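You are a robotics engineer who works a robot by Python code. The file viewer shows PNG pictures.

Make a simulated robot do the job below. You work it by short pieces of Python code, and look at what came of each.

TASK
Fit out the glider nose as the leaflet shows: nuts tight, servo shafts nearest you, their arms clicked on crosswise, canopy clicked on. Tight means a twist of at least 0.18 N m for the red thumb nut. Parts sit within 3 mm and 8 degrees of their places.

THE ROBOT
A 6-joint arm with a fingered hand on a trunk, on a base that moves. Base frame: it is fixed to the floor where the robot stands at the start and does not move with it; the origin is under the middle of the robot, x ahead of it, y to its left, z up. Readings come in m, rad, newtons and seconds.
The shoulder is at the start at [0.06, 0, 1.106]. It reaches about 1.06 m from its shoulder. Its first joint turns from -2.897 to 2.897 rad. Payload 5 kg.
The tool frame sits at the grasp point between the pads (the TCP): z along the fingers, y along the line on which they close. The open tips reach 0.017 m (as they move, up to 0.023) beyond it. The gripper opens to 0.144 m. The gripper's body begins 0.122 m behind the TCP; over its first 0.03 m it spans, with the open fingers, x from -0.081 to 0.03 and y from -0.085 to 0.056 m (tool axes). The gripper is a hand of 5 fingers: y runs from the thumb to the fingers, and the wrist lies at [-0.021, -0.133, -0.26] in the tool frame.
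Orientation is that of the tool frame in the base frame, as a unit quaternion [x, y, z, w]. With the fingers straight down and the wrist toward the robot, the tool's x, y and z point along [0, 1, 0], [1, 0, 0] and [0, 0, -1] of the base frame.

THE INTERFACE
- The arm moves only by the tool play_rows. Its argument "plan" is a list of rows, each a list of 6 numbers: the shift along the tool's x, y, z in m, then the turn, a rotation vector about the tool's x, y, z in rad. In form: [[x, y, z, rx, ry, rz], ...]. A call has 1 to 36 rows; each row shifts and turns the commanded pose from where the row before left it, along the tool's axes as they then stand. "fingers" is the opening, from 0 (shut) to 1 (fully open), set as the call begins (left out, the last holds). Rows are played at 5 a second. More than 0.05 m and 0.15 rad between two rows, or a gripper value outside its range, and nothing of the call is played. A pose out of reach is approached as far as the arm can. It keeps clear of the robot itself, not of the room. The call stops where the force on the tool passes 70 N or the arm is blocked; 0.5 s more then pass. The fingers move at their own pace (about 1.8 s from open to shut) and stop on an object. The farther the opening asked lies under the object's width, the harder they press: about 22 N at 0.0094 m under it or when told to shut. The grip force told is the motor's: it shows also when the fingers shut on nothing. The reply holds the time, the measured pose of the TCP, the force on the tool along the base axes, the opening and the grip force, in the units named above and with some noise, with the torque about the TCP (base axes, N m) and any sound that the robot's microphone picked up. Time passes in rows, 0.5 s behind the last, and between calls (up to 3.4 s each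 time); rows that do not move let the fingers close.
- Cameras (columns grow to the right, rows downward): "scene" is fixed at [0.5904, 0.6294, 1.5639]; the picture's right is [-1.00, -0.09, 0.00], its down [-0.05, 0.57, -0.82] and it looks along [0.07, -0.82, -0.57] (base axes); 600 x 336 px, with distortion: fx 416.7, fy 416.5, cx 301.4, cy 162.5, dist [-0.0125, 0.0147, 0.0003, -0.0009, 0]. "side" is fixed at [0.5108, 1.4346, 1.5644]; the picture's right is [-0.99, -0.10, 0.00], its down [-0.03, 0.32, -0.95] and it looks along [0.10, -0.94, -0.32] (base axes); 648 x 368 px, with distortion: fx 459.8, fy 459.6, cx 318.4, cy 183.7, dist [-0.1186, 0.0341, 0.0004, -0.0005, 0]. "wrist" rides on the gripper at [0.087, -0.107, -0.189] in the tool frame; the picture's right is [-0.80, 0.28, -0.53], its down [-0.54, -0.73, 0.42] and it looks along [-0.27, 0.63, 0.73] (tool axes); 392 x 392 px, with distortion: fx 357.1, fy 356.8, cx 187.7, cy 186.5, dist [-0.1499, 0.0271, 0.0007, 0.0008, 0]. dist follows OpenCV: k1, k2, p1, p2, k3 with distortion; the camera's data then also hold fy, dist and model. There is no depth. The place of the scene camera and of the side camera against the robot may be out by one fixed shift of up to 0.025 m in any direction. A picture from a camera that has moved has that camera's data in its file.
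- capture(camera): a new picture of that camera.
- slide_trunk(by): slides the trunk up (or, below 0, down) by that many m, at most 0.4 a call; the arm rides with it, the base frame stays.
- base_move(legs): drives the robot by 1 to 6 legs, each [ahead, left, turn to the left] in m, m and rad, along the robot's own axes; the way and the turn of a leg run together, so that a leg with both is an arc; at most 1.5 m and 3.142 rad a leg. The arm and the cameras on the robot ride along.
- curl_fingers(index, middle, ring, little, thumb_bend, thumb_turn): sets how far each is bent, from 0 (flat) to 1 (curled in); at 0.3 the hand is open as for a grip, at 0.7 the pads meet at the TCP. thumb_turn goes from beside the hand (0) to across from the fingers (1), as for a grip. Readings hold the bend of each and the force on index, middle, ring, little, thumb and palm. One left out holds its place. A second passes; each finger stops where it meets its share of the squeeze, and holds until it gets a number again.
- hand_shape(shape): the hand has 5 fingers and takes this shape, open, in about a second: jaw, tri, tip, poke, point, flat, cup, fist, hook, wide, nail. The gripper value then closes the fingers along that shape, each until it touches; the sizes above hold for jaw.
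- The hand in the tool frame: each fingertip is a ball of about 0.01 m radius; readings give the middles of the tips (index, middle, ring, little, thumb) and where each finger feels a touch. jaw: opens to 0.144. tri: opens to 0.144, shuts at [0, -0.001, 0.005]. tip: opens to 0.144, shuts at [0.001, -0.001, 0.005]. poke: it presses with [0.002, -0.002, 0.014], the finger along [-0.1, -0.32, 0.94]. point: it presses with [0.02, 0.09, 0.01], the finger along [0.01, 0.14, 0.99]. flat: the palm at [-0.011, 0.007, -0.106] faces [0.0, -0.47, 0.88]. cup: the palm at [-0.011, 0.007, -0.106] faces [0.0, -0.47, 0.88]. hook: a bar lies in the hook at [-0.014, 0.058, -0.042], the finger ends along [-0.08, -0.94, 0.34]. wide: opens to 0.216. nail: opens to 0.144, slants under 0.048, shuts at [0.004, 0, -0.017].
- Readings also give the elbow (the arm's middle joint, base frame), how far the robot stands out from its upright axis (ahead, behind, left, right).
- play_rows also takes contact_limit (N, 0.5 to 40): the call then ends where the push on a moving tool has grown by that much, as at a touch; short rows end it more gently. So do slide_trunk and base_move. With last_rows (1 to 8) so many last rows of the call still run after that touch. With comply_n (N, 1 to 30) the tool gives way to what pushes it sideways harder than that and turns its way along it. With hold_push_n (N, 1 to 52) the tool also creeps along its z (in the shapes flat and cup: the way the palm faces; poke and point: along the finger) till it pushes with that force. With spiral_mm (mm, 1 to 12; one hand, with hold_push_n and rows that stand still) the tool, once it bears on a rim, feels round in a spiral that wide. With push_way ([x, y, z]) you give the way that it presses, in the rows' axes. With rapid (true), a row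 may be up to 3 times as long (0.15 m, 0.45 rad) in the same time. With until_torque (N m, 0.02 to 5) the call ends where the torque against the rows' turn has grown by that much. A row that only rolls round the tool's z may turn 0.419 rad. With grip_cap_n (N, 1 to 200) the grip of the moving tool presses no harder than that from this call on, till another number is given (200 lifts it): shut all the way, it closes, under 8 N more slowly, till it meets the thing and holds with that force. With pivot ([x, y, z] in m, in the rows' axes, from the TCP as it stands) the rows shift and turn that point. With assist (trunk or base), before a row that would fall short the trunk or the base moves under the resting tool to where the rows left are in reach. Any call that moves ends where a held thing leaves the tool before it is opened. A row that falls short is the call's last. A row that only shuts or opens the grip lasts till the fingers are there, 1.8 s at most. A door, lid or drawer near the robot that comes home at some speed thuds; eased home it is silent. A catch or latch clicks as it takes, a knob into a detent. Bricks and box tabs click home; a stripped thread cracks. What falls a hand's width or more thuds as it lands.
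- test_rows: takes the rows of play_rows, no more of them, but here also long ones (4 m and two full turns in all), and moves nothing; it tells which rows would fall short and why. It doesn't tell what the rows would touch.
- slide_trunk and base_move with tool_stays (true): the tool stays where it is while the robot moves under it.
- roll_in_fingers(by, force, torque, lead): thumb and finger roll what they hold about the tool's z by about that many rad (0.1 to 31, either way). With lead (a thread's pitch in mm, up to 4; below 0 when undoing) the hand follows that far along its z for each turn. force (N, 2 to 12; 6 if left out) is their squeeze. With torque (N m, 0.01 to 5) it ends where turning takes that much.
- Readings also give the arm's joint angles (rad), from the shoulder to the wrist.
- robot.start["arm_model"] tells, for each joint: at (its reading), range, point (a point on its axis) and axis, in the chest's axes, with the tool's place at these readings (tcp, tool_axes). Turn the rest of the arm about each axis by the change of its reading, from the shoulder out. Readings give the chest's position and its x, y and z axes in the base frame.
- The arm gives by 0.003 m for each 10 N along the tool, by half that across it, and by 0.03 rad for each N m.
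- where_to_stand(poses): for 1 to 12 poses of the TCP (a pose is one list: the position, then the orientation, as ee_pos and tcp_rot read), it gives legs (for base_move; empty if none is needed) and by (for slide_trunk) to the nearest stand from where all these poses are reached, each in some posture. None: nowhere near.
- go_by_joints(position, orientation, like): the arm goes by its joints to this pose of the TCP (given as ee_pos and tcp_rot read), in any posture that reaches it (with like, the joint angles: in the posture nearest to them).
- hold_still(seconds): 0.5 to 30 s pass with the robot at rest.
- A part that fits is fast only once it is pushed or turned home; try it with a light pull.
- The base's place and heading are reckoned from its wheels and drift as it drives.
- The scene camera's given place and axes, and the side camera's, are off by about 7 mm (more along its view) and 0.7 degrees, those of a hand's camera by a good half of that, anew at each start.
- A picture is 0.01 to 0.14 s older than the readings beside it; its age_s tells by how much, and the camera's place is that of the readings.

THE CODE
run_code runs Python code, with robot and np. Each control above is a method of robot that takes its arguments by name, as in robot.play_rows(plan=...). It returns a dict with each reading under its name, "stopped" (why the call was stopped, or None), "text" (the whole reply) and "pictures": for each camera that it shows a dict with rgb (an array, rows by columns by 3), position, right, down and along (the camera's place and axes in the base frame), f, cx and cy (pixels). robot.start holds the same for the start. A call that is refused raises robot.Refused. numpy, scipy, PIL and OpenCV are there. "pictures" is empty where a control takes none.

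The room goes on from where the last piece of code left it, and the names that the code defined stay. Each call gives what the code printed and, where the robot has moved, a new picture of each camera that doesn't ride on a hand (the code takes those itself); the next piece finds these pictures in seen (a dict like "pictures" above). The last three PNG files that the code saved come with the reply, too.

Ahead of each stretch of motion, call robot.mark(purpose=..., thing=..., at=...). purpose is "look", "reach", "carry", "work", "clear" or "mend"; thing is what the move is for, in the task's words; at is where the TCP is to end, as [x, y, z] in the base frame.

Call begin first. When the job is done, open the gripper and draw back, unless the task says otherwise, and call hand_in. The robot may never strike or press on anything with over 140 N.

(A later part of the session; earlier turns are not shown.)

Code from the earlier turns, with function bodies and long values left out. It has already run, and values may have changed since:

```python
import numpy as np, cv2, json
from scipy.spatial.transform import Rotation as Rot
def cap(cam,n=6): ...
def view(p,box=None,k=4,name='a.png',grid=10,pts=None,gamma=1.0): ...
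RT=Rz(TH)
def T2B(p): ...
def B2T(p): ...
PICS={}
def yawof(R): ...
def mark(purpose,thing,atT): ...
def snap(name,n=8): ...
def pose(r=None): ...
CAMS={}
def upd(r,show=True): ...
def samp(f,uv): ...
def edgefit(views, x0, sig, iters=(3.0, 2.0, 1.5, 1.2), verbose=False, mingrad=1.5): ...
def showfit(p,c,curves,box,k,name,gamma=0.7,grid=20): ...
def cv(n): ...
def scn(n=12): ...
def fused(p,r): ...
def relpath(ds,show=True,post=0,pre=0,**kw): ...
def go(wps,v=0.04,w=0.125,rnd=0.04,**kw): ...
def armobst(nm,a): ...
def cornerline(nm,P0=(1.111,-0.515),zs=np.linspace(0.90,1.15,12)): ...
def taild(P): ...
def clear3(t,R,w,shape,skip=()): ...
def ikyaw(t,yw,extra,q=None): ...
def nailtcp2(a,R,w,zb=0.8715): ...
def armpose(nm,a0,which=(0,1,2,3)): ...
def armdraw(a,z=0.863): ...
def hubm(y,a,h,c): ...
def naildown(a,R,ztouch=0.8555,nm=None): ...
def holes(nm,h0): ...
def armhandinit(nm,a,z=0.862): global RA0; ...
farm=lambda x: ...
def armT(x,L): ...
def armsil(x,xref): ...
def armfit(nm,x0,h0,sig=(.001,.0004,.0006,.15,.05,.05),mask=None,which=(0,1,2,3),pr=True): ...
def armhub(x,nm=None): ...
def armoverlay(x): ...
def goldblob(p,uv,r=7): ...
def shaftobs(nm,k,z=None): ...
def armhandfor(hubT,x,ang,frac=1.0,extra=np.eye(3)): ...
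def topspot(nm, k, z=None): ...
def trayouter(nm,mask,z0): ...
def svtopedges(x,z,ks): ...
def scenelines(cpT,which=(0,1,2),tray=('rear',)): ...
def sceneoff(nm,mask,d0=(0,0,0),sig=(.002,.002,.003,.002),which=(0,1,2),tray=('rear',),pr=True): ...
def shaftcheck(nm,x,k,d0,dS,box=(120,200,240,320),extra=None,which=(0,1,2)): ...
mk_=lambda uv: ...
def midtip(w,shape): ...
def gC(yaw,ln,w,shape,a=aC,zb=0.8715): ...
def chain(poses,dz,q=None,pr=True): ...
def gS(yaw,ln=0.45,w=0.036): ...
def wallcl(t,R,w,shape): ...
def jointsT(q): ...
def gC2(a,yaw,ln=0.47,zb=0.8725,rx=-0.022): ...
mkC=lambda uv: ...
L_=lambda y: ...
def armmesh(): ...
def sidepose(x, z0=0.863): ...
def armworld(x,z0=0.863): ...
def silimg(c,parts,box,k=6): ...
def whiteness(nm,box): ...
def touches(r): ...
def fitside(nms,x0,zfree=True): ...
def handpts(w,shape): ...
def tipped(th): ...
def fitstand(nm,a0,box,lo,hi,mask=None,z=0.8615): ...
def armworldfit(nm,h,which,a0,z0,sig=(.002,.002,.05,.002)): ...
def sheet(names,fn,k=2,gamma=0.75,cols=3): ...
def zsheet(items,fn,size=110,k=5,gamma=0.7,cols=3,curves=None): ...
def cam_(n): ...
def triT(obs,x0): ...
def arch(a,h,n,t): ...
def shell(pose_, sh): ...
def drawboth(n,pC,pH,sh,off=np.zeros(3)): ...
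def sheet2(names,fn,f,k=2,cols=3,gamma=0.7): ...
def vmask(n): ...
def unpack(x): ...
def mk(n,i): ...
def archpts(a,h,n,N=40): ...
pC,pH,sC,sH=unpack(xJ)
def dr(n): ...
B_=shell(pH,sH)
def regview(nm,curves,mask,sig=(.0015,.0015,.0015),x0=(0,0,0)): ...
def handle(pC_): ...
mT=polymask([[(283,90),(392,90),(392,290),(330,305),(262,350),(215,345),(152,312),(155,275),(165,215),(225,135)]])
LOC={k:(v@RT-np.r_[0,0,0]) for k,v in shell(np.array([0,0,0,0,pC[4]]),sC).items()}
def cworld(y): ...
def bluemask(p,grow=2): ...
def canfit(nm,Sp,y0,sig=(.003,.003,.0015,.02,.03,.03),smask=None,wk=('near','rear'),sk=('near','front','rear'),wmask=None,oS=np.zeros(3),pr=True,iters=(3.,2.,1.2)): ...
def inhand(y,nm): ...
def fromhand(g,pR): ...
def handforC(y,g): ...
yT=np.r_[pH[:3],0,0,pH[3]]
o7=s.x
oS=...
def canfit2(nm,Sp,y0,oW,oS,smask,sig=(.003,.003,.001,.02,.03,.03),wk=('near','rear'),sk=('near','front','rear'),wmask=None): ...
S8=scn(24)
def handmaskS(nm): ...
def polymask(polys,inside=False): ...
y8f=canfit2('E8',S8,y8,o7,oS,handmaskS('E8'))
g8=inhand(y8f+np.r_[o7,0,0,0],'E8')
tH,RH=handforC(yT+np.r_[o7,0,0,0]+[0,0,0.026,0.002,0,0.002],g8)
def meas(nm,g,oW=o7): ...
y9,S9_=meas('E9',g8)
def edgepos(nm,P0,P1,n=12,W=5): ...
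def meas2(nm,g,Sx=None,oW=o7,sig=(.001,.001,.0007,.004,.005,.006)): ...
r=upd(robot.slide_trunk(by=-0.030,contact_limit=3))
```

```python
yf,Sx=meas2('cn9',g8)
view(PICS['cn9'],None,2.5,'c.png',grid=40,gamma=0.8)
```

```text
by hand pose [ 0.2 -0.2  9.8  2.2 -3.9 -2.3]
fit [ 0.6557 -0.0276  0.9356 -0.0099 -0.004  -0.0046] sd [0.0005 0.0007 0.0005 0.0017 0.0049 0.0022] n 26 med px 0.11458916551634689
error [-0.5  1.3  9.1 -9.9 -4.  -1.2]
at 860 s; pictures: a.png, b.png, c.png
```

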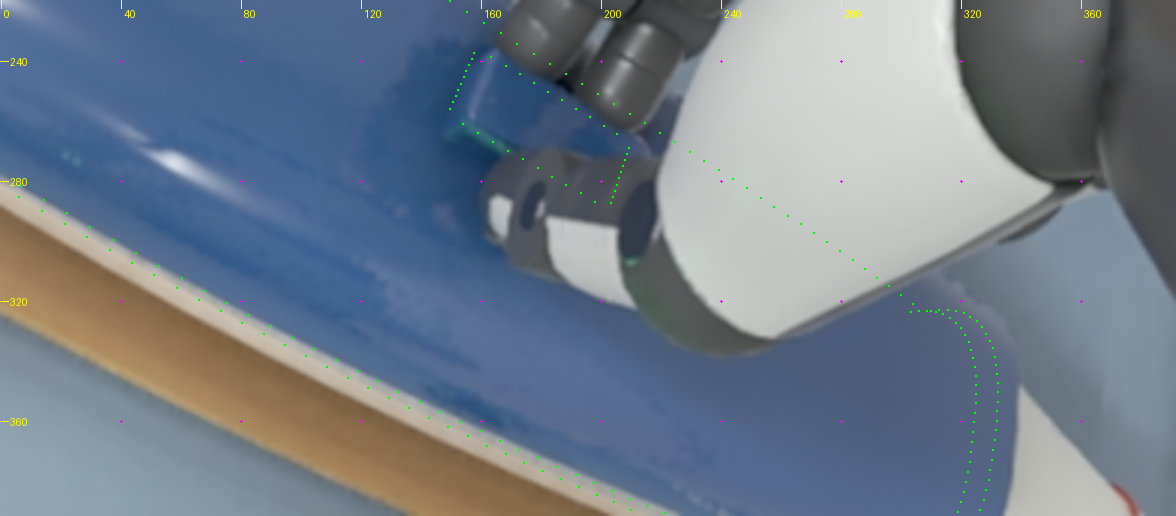

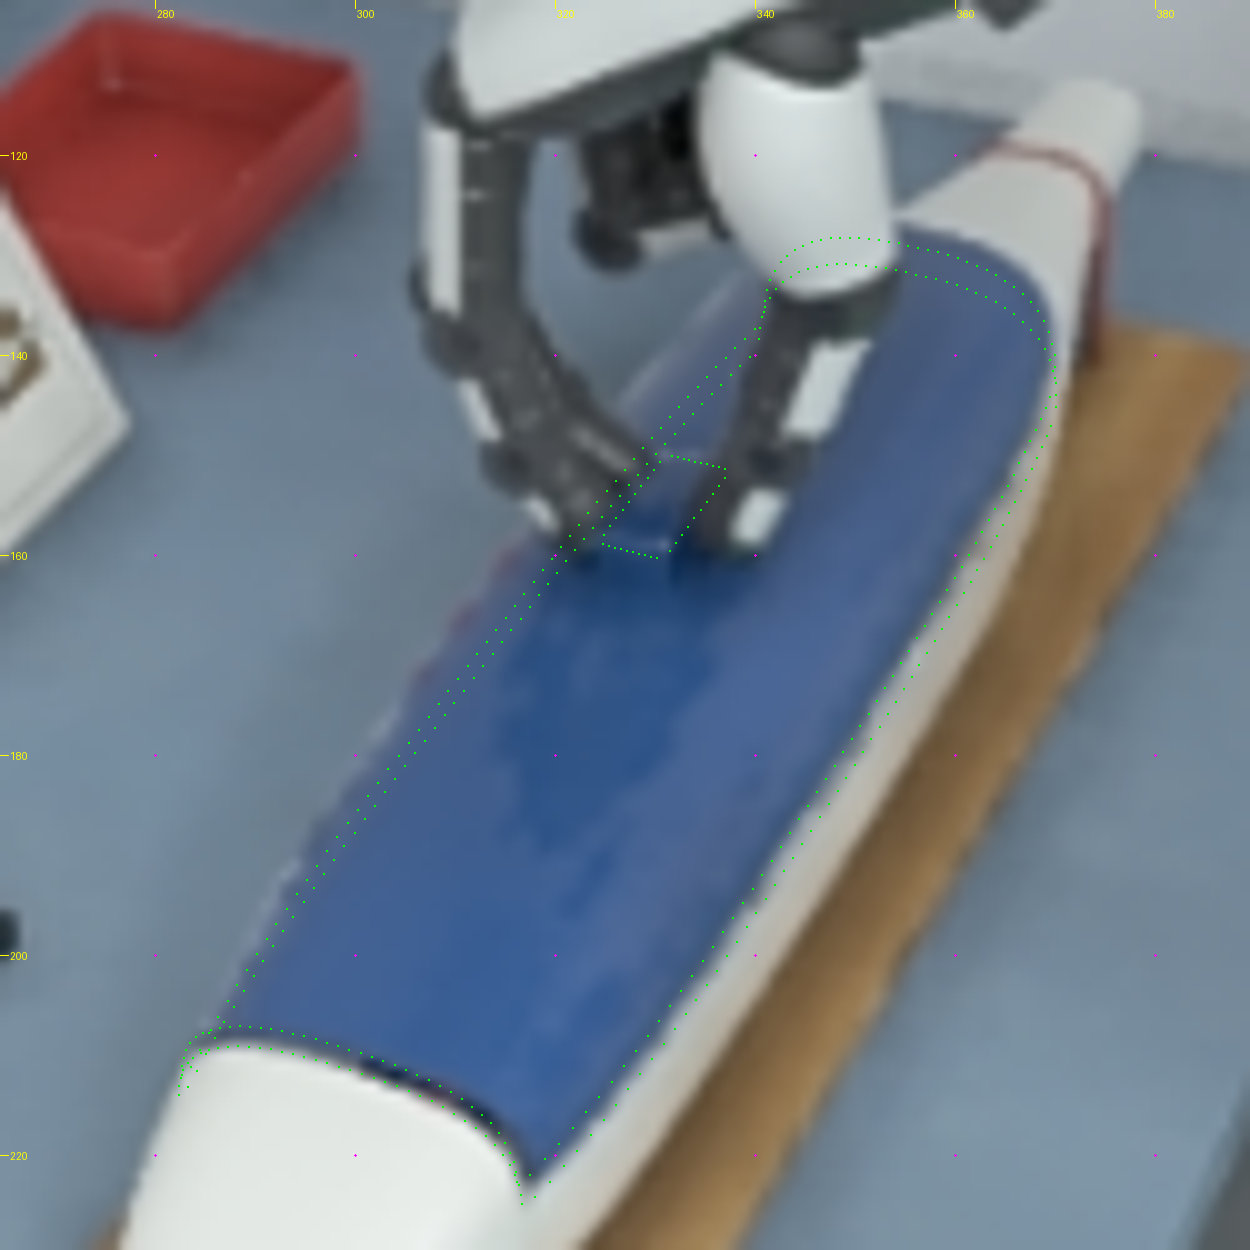

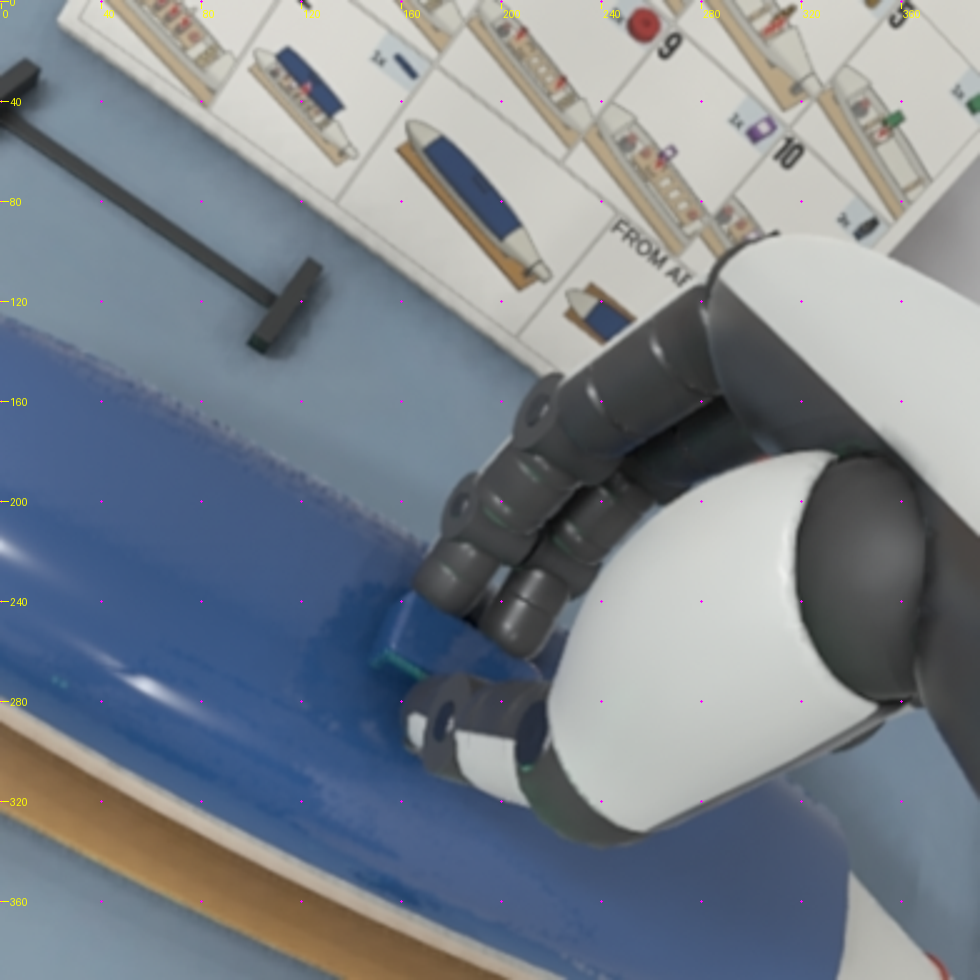

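```python
print(pC,pH,yT,g8,o7,oS)
view(Sx,(275,190,335,240),20,'a.png',grid=10,gamma=0.8)
view(Sx,(335,110,390,165),20,'b.png',grid=10,gamma=0.8)
Dx=cap('side',24);view(Dx,(290,160,385,250),12,'c.png',grid=10,gamma=0.8)
```

```text
[ 0.8297 -0.0517  0.8628 -0.01    0.3691] [ 0.6562 -0.0289  0.9265 -0.0034  0.3703] [ 0.6562 -0.0289  0.9265  0.      0.     -0.0034] (array([ 0.0028, -0.003 ,  0.0596]), array([[-0.0116,  0.9999,  0.0092],
       [ 0.9995,  0.0118, -0.0294],
       [-0.0295,  0.0089, -0.9995]])) [-0.0003  0.0001  0.0004] [ 0.      0.     -0.0002]
at 860 s; pictures: a.png, b.png, c.png
```

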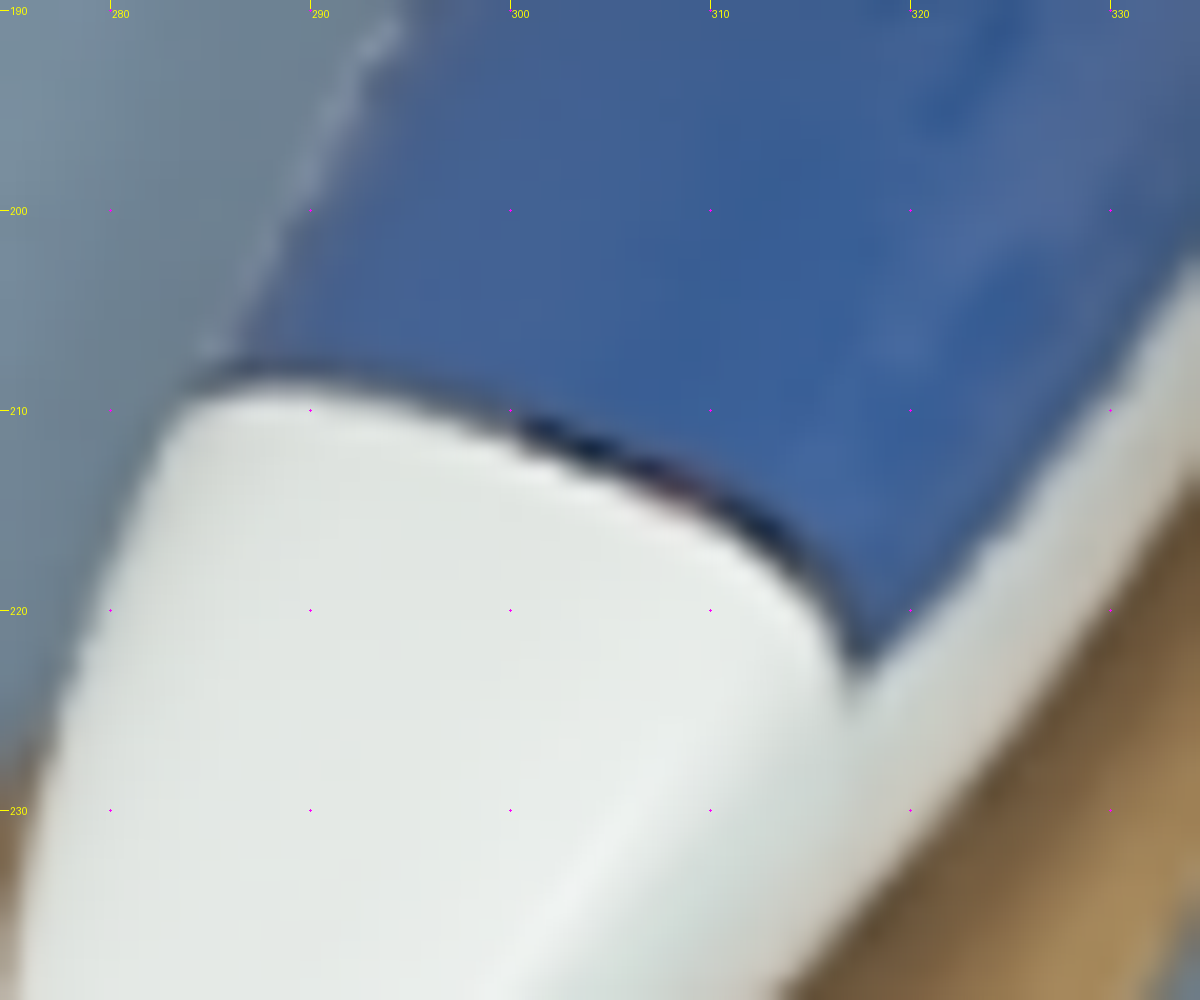

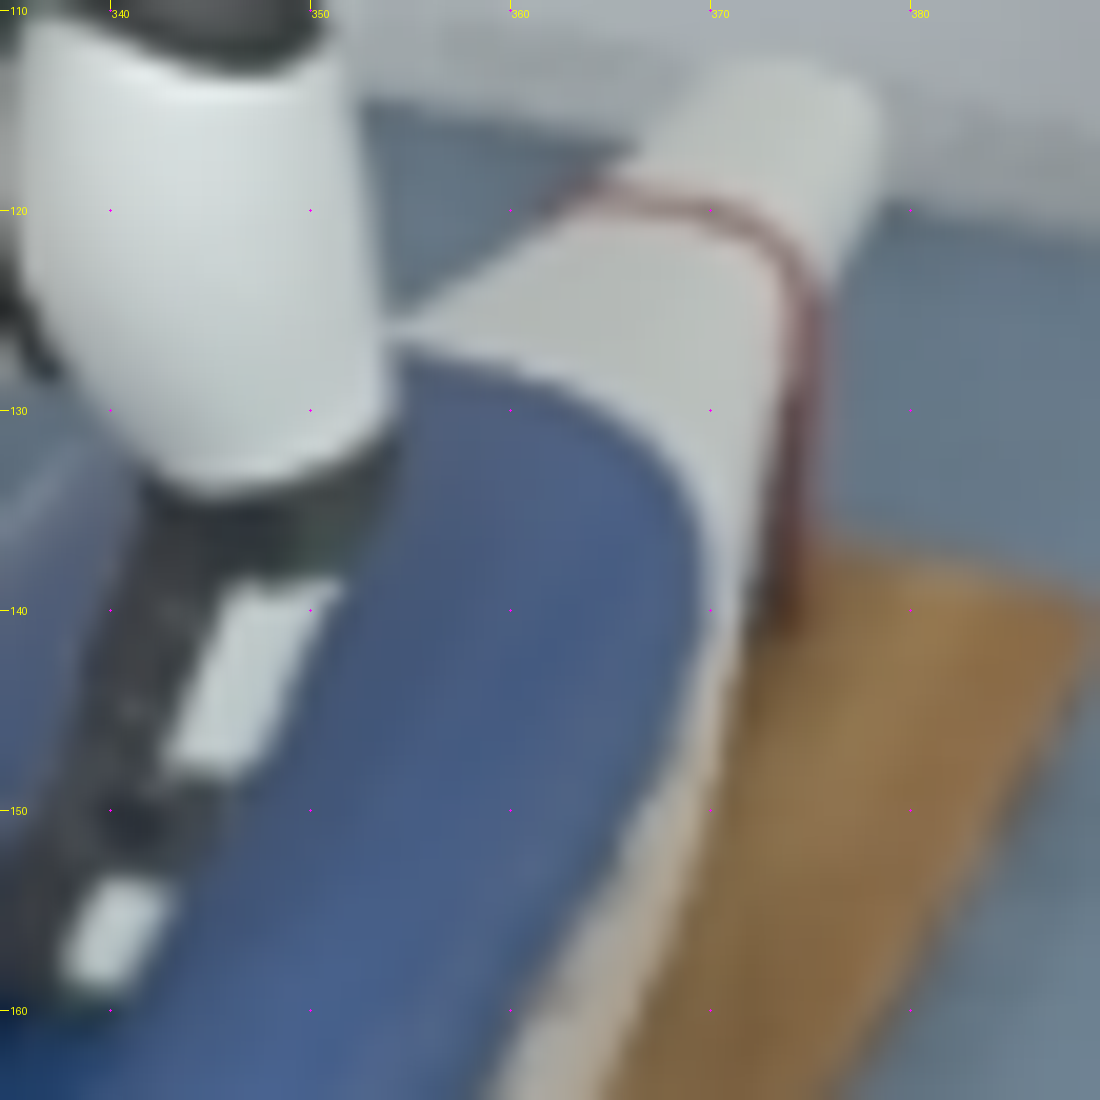

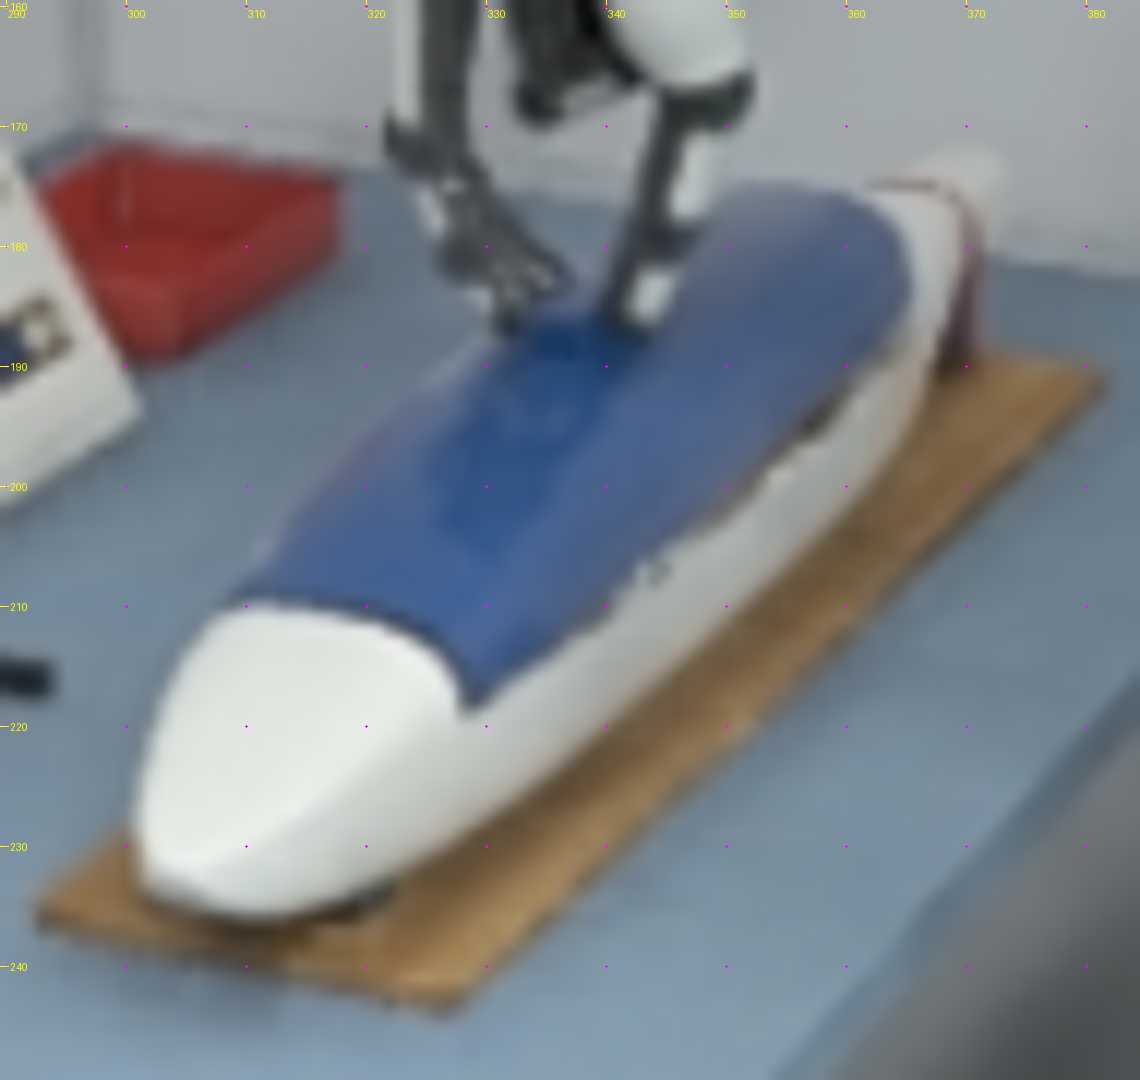

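```python
nm='cn9'
yh=fromhand(g8,fused(PICS[nm],PICS[nm]['r']))-np.r_[o7,0,0,0]
def pivot_y(y,th,piv):
    Rr=Rot.from_rotvec([th,0,0]);return np.r_[piv+Rr.apply(y[:3]-piv),(Rr*Rot.from_rotvec(y[3:])).as_rotvec()]
piv=B2T(fused(PICS[nm],PICS[nm]['r'])[0])-np.r_[0,0,0.005]
V=[(PICS[nm],cv(nm),lambda y:[cworld(y)['rear']+T2B(o7)],lambda uv:mT(uv)&(uv[:,1]>335)),(Sx,CAMS['S'],lambda y:[cworld(y)[k]+T2B(oS) for k in('rear',)],handmaskS(nm))]
for th in(-0.02,-0.03,-0.04):
    y0=pivot_y(yh,th,piv)
    yf=edgefit(V,y0,(.001,.002,.0007,.02,.005,.006),iters=(3,2,1.5,1.0),verbose=True)[0];print(th,((y0-yT)*1000).round(1),((yf-yT)*1000).round(1))
showfit(PICS[nm],cv(nm),[L_+T2B(o7) for L_ in list(cworld(yf).values())+[B_['near'],B_['rear']]],(0,220,392,392),3,'a.png',gamma=0.7,grid=40)
showfit(Sx,CAMS['S'],[L_+T2B(oS) for L_ in list(cworld(yf).values())+list(B_.values())],(265,105,390,230),10,'b.png',gamma=0.8,grid=20)
print({k:(v.min(0).round(4),v.max(0).round(4)) for k,v in LOC.items()})
print({k:(B2T(v.T).T.min(0).round(4),B2T(v.T).T.max(0).round(4)) if False else ((v@RT).min(0).round(4),(v@RT).max(0).round(4)) for k,v in B_.items()})
```

```text
fit [ 0.6565 -0.032   0.9365 -0.0343 -0.0023 -0.0028] sd [0.0008 0.0015 0.0007 0.0084 0.0049 0.0048] n 23 med px 0.18790113288050575
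-0.02 [  0.2  -1.3   9.8 -17.8  -4.   -2.3] [  0.3  -3.1  10.  -34.3  -2.3   0.6]
fit [ 0.6565 -0.0321  0.9364 -0.0349 -0.0023 -0.0028] sd [0.0008 0.0015 0.0007 0.0084 0.0049 0.0048] n 23 med px 0.19622219860639495
-0.03 [  0.2  -1.9   9.8 -27.8  -4.   -2.2] [  0.3  -3.2   9.9 -34.9  -2.3   0.6]
fit [ 0.6565 -0.0322  0.9363 -0.0349 -0.0023 -0.0027] sd [0.0008 0.0015 0.0007 0.0084 0.0049 0.0048] n 23 med px 0.1928971340936489
-0.04 [  0.2  -2.4   9.8 -37.8  -4.   -2.2] [  0.3  -3.3   9.8 -34.9  -2.3   0.7]
{'near': (array([-0.0518, -0.179 ,  0.    ]), array([-0.0437,  0.179 ,  0.    ])), 'far': (array([ 0.0437, -0.179 ,  0.    ]), array([0.0518, 0.179 , 0.    ])), 'rear': (array([-0.0452, -0.1845,  0.0032]), array([ 0.0452, -0.1845,  0.0364])), 'front': (array([-0.0428,  0.1845,  0.0023]), array([0.0428, 0.1845, 0.0265])), 'handle': (array([-0.0078, -0.0245,  0.0582]), array([0.0102, 0.0197, 0.0582]))}
{'near': (array([ 0.6031, -0.2084,  0.9265]), array([0.612 , 0.1509, 0.9265])), 'far': (array([ 0.7017, -0.2087,  0.9265]), array([0.7092, 0.1506, 0.9265])), 'rear': (array([ 0.6092, -0.2142,  0.9297]), array([ 0.702 , -0.2139,  0.9635])), 'front': (array([0.6129, 0.1561, 0.9289]), array([0.7009, 0.1564, 0.9533]))}
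at 860 s; pictures: a.png, b.png
```

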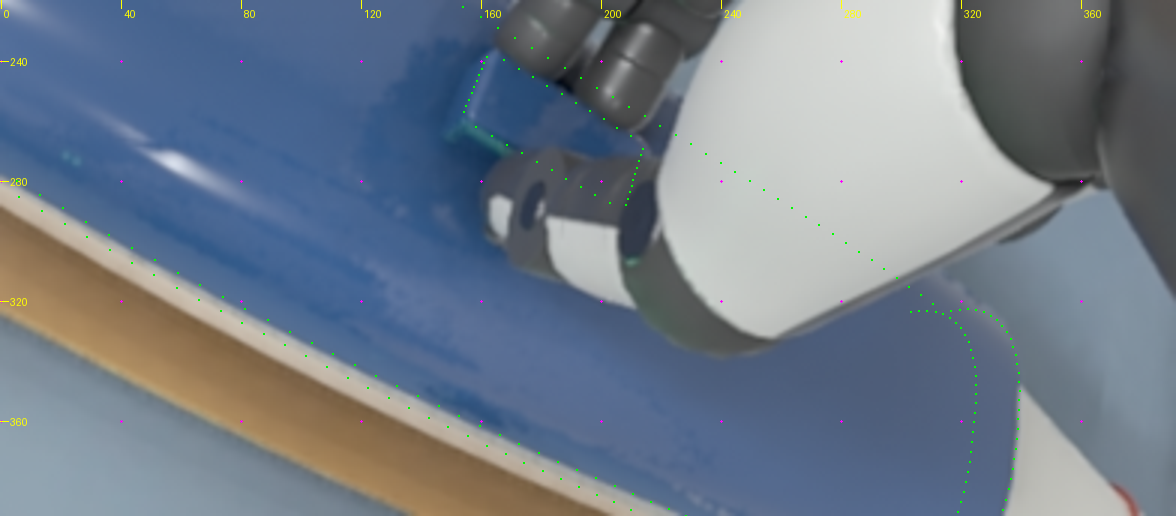

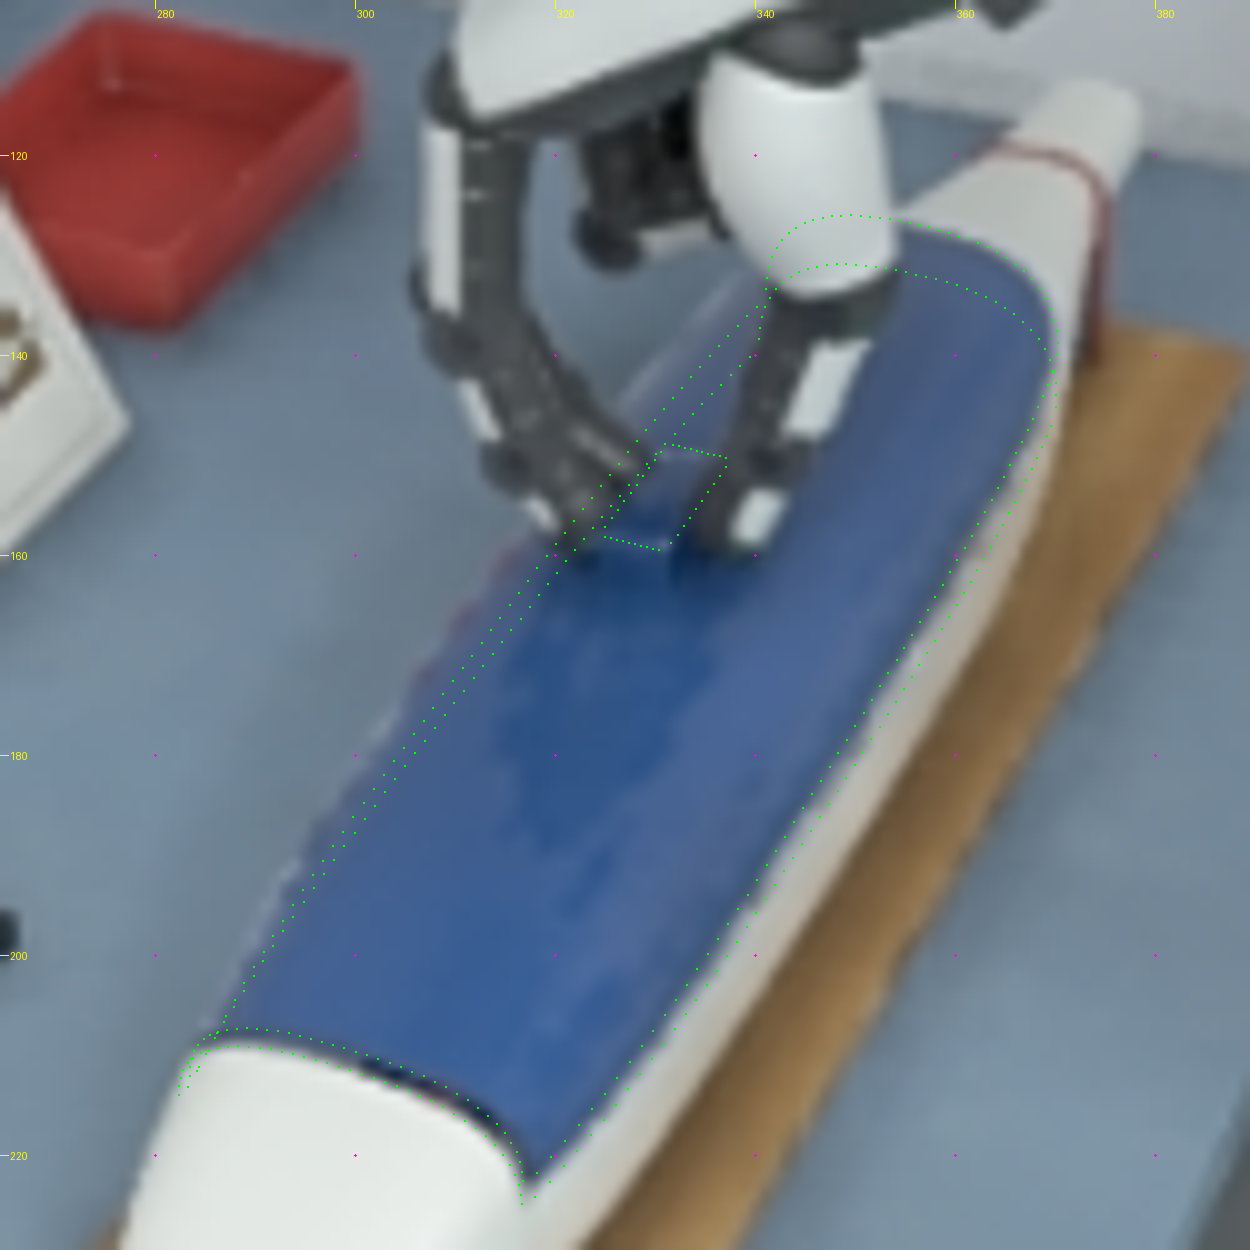

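```python
p0=B2T(pose()[0]);mark('carry','canopy',p0+np.r_[0,0.0027,0])
r=relpath([[0,0.0009,0]]*3,post=2,contact_limit=4)
snap('cn10',16);Sx=scn(24)
def meas3(nm,Sx,th0=(-0.03,-0.015,0.0),show=True):
    yh=fromhand(g8,fused(PICS[nm],PICS[nm]['r']))-np.r_[o7,0,0,0]
    piv=B2T(fused(PICS[nm],PICS[nm]['r'])[0])-np.r_[0,0,0.005]
    V=[(PICS[nm],cv(nm),lambda y:[cworld(y)['rear']+T2B(o7)],lambda uv:mT(uv)&(uv[:,1]>335)),(Sx,CAMS['S'],lambda y:[cworld(y)[k]+T2B(oS) for k in('rear',)],handmaskS(nm))]
    print('hand',((yh-yT)*1000).round(1));out=[]
    for th in th0:
        y0=pivot_y(yh,th,piv)
        yf=edgefit(V,y0,(.001,.002,.0007,.02,.005,.006),iters=(3,2,1.5,1.0),verbose=False)[0];print(th,((yf-yT)*1000).round(1));out.append(yf)
    yf=np.median(out,axis=0)
    if show:
        showfit(PICS[nm],cv(nm),[L_+T2B(o7) for L_ in list(cworld(yf).values())+[B_['near'],B_['rear']]],(0,220,392,392),3,'a.png',gamma=0.7,grid=40)
        showfit(Sx,CAMS['S'],[L_+T2B(oS) for L_ in list(cworld(yf).values())+list(B_.values())],(265,105,390,230),10,'b.png',gamma=0.8,grid=20)
    return yf
yf=meas3('cn10',Sx)
```

```text
t860.6 T [ 0.6596 -0.0308  0.9961] yaw 0.5 z [-0.025  0.01 ] F [ 0.2 -2.   0.7] Tq [-0.21  0.01  0.02] w 0.0155 gf 19.5 ff [6.6, 16.0, 0.0, 0.1, 18.8, 0.0] 
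    ['mean force: [-0.44, -1.58, 1.19]', 'touch: [[0.0123, 0.0081, 0.0052], [-0.0149, 0.0092, 0.0085], -, -, [0.0003, -0.0111, 0.0041]]']
hand [-0.9  1.3  9.7  0.8 -4.1 -0.1]
-0.03 [ -0.7  -2.    9.7 -37.7  -2.2   3.4]
-0.015 [ -1.7  -0.9   9.7 -25.6  -4.   -5.1]
0.0 [ -2.   -1.9   9.9 -20.6  -3.9  -6.6]
at 861 s; pictures: scene, side, a.png, b.png
```

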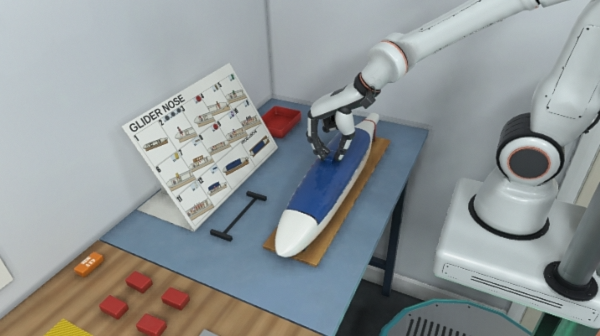

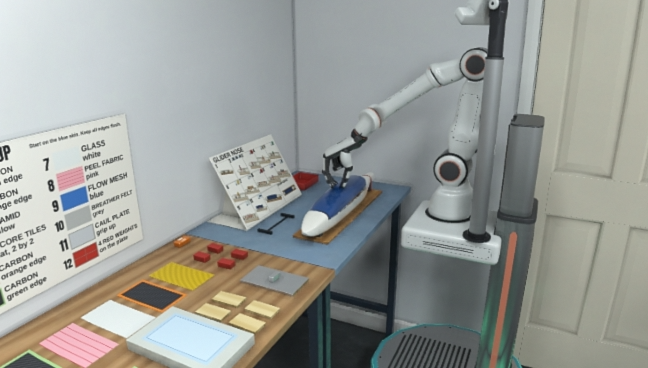

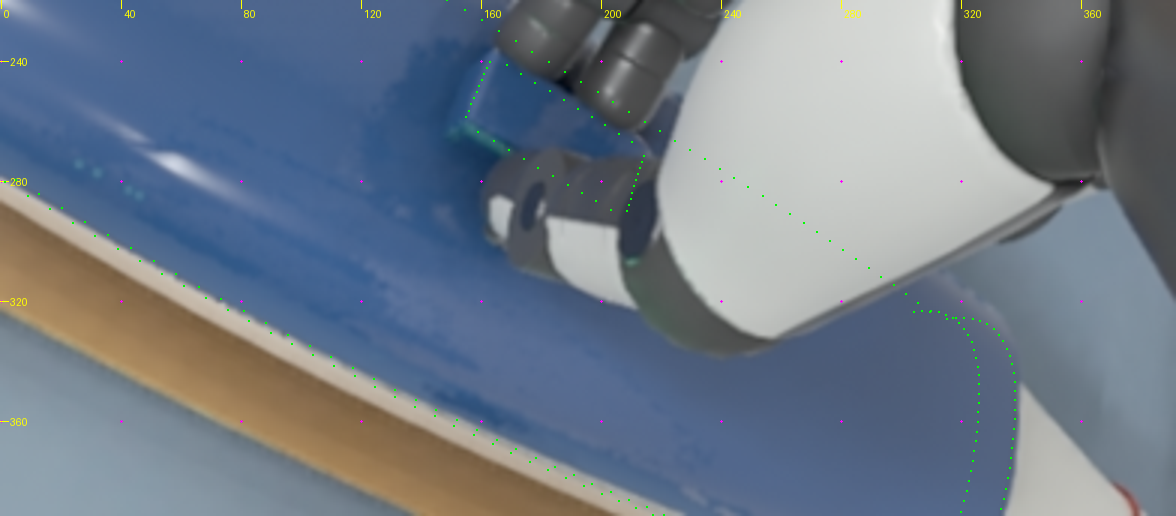

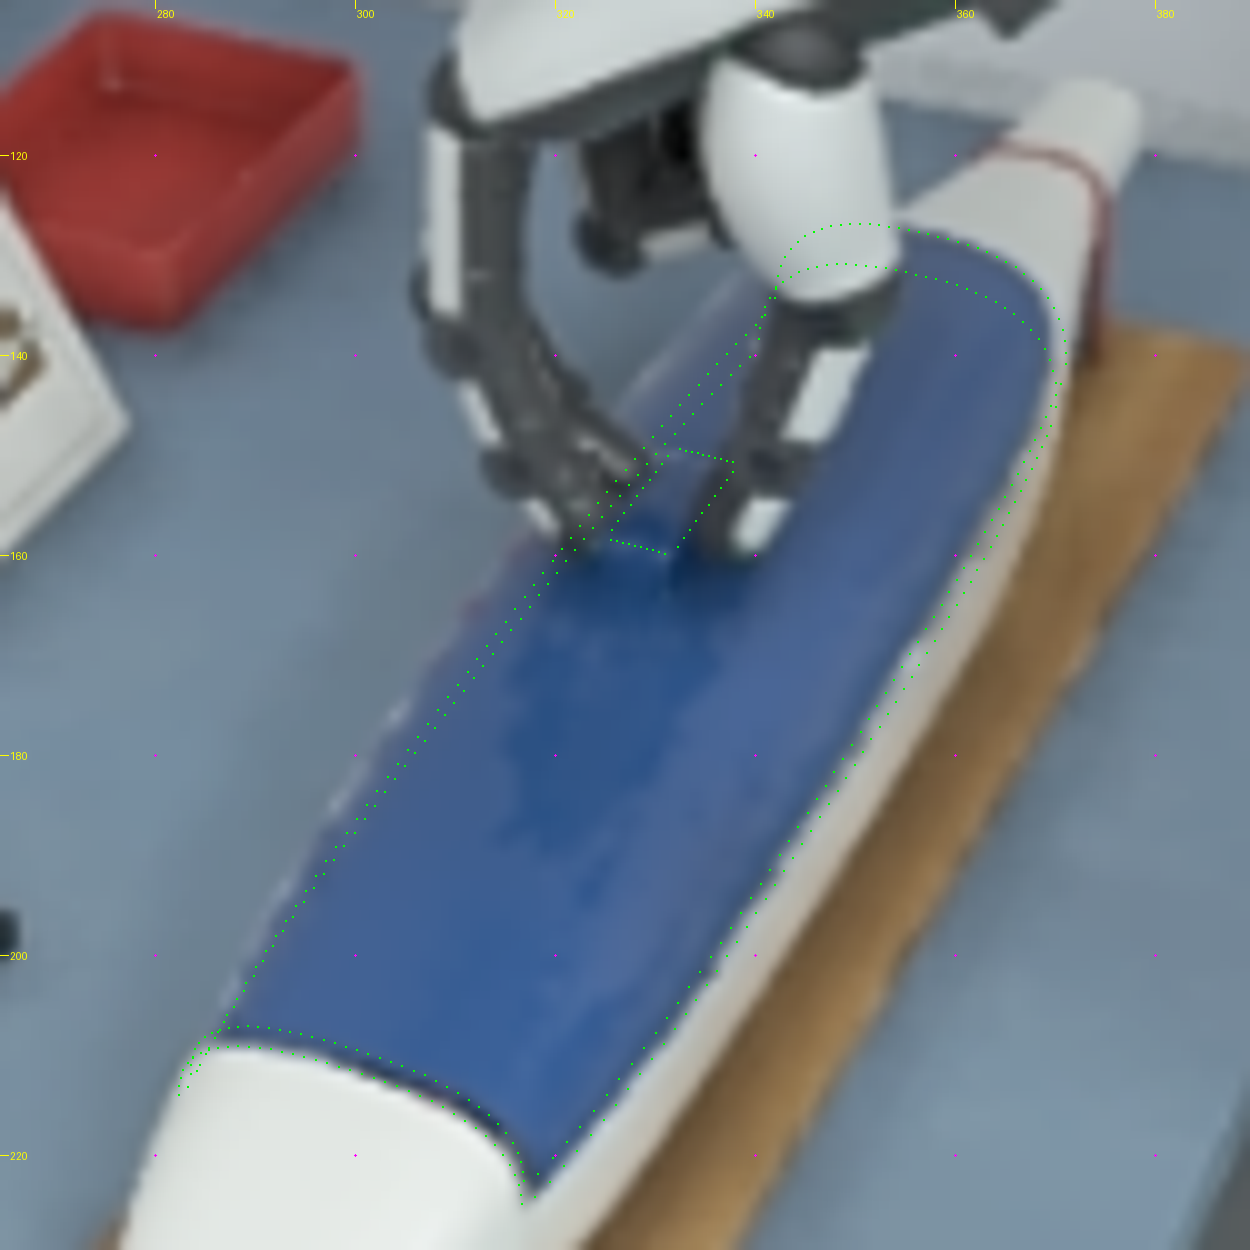

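```python
for k in [k for k in PICS if k.startswith('cn')][-4:]:
    rr=PICS[k]['r'];print(k,rr['t'],rr['fingertips'][0],rr['fingertips'][1],rr['fingertips'][4],B2T(rr['ft_force']).round(1),B2T(rr['ft_torque']).round(2),touches(rr))
view(Sx,(275,190,335,240),20,'a.png',grid=10,gamma=0.8)
view(PICS['cn10'],(130,220,230,300),10,'b.png',grid=10,gamma=0.8)
view(PICS['cn8'] if 'cn8' in PICS else PICS['cn9'],(130,220,230,300),10,'c.png',grid=10,gamma=0.8)
```

```text
cn9 859.5 [0.0118, 0.016, 0.0048] [-0.0128, 0.0145, 0.0048] [-0.0004, -0.0197, 0.0043] [ 0.2 -0.6  0.3] [-0.13  0.03  0.  ] [[0.0125, 0.0077, 0.005], [-0.0146, 0.009, 0.0068], None, None, [-0.0002, -0.0118, 0.0032]]
cn10 860.6 [0.0118, 0.016, 0.0048] [-0.0128, 0.0145, 0.0048] [-0.0004, -0.0197, 0.0043] [ 0.2 -2.   0.7] [-0.21  0.01  0.02] [[0.0123, 0.0081, 0.0052], [-0.0149, 0.0092, 0.0085], None, None, [0.0003, -0.0111, 0.0041]]
at 861 s; pictures: a.png, b.png, c.png
```

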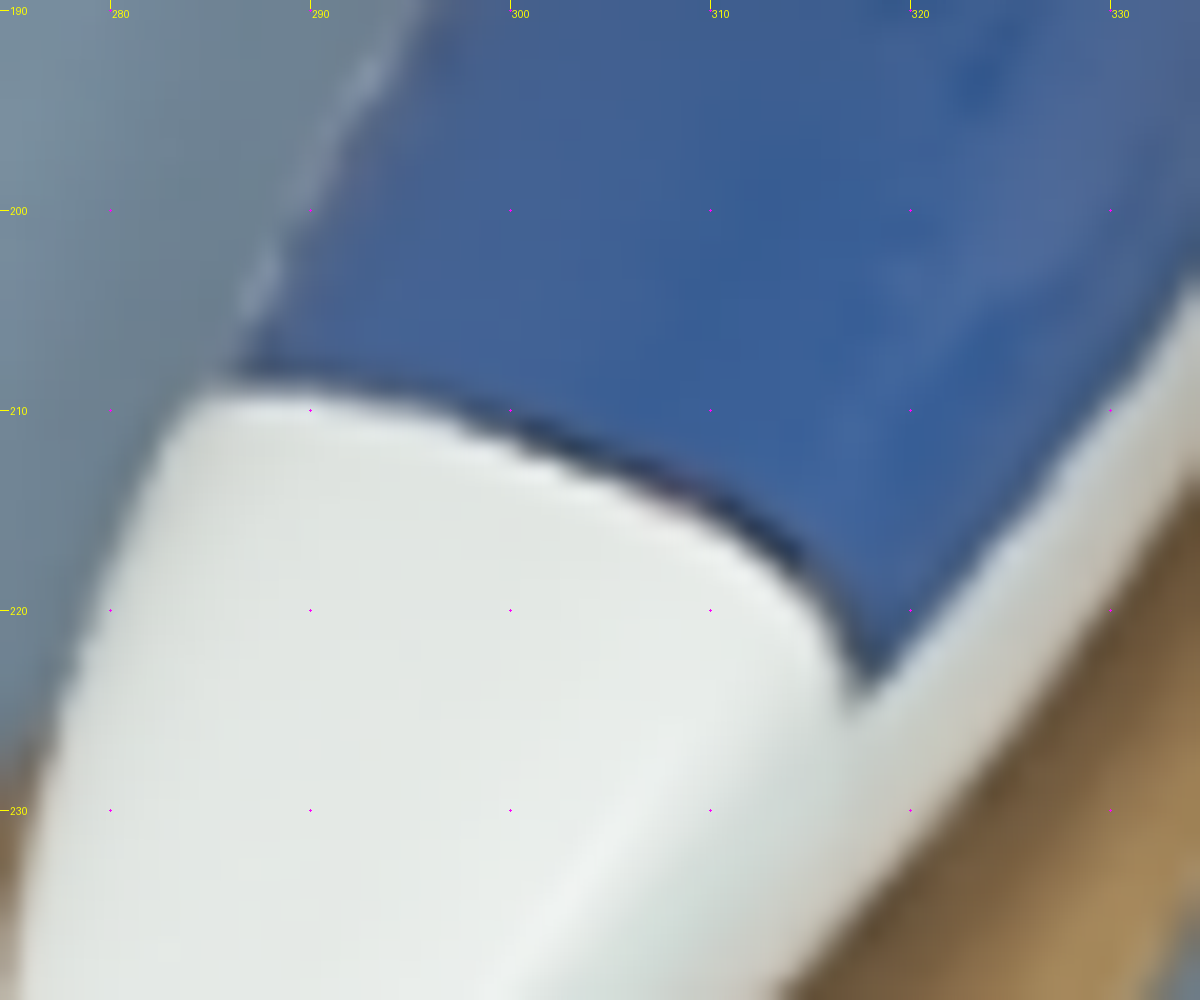

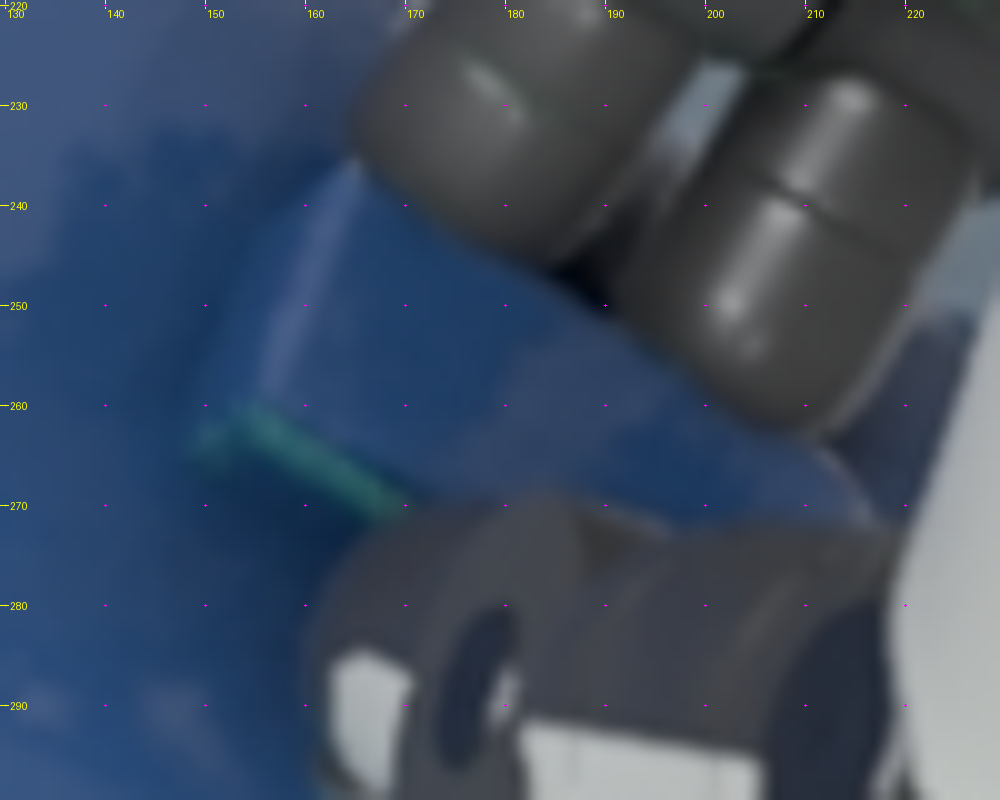

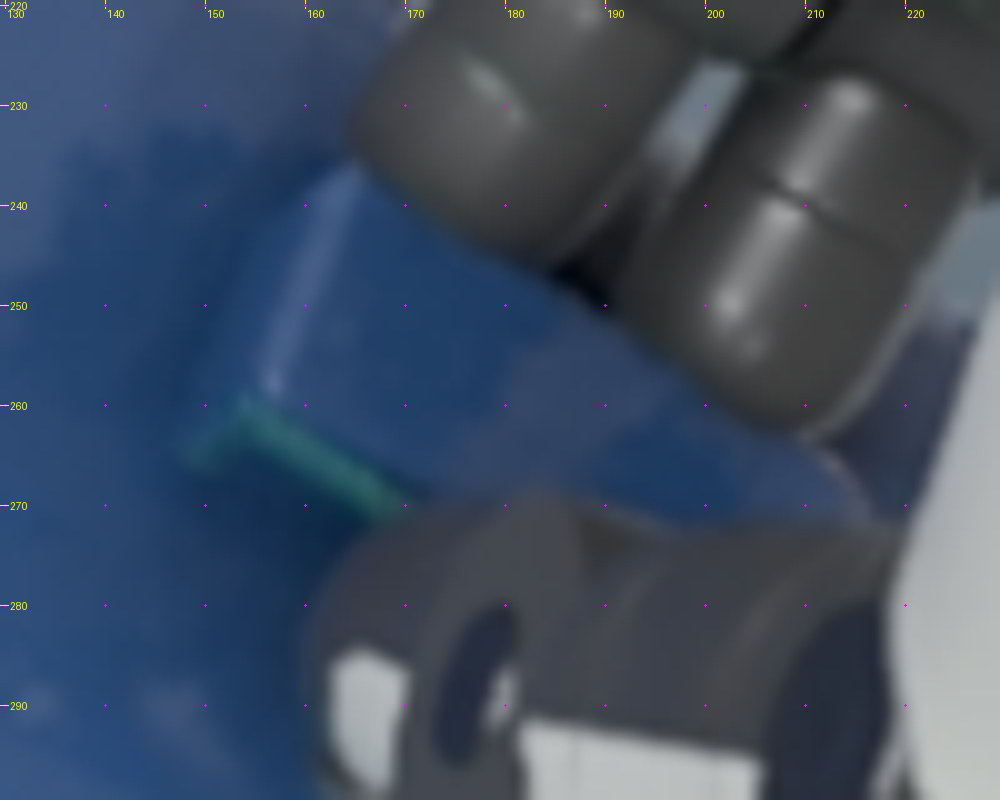

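```python
p0=B2T(pose()[0]);mark('carry','canopy',p0+np.r_[0.0006,0.002,0])
r=relpath([[0.0002,0.0007,0]]*3,post=2,contact_limit=3)
snap('cn11',16);Sx=scn(24)
yf=meas3('cn11',Sx,th0=(-0.04,-0.03,-0.015))
view(Sx,(275,190,335,240),20,'c.png',grid=10,gamma=0.8)
```

```text
t862.0 T [ 0.6604 -0.0286  0.9961] yaw 0.3 z [-0.026  0.014] F [ 0.4 -2.4 -0.7] Tq [-0.01  0.03 -0.02] w 0.016 gf 20.2 ff [7.6, 12.7, 0.0, 0.0, 18.8, 0.0] STOP:stopped in row 4: the force on the tool changed by as much as was asked; the commanded pose now lies on the row's line, as far along as the tool got
    ['touch: [[0.012, 0.0079, 0.0049], [-0.0132, 0.0078, 0.0051], -, -, [-0.0013, -0.0118, 0.0039]]', "stopped in row 4: the force on the tool changed by as much as was asked; the commanded pose now lies on the row's line, as far along as the tool got"]
hand [-0.2  3.7  9.8  4.7 -3.  -3. ]
-0.04 [  0.1   1.8   9.6 -14.8  -1.1   1.2]
-0.03 [ -0.    1.7   9.6 -13.6  -1.1   0.7]
-0.015 [  0.1   1.9   9.8 -13.7  -1.1   1.1]
at 862 s; pictures: scene, side, a.png, b.png, c.png
```

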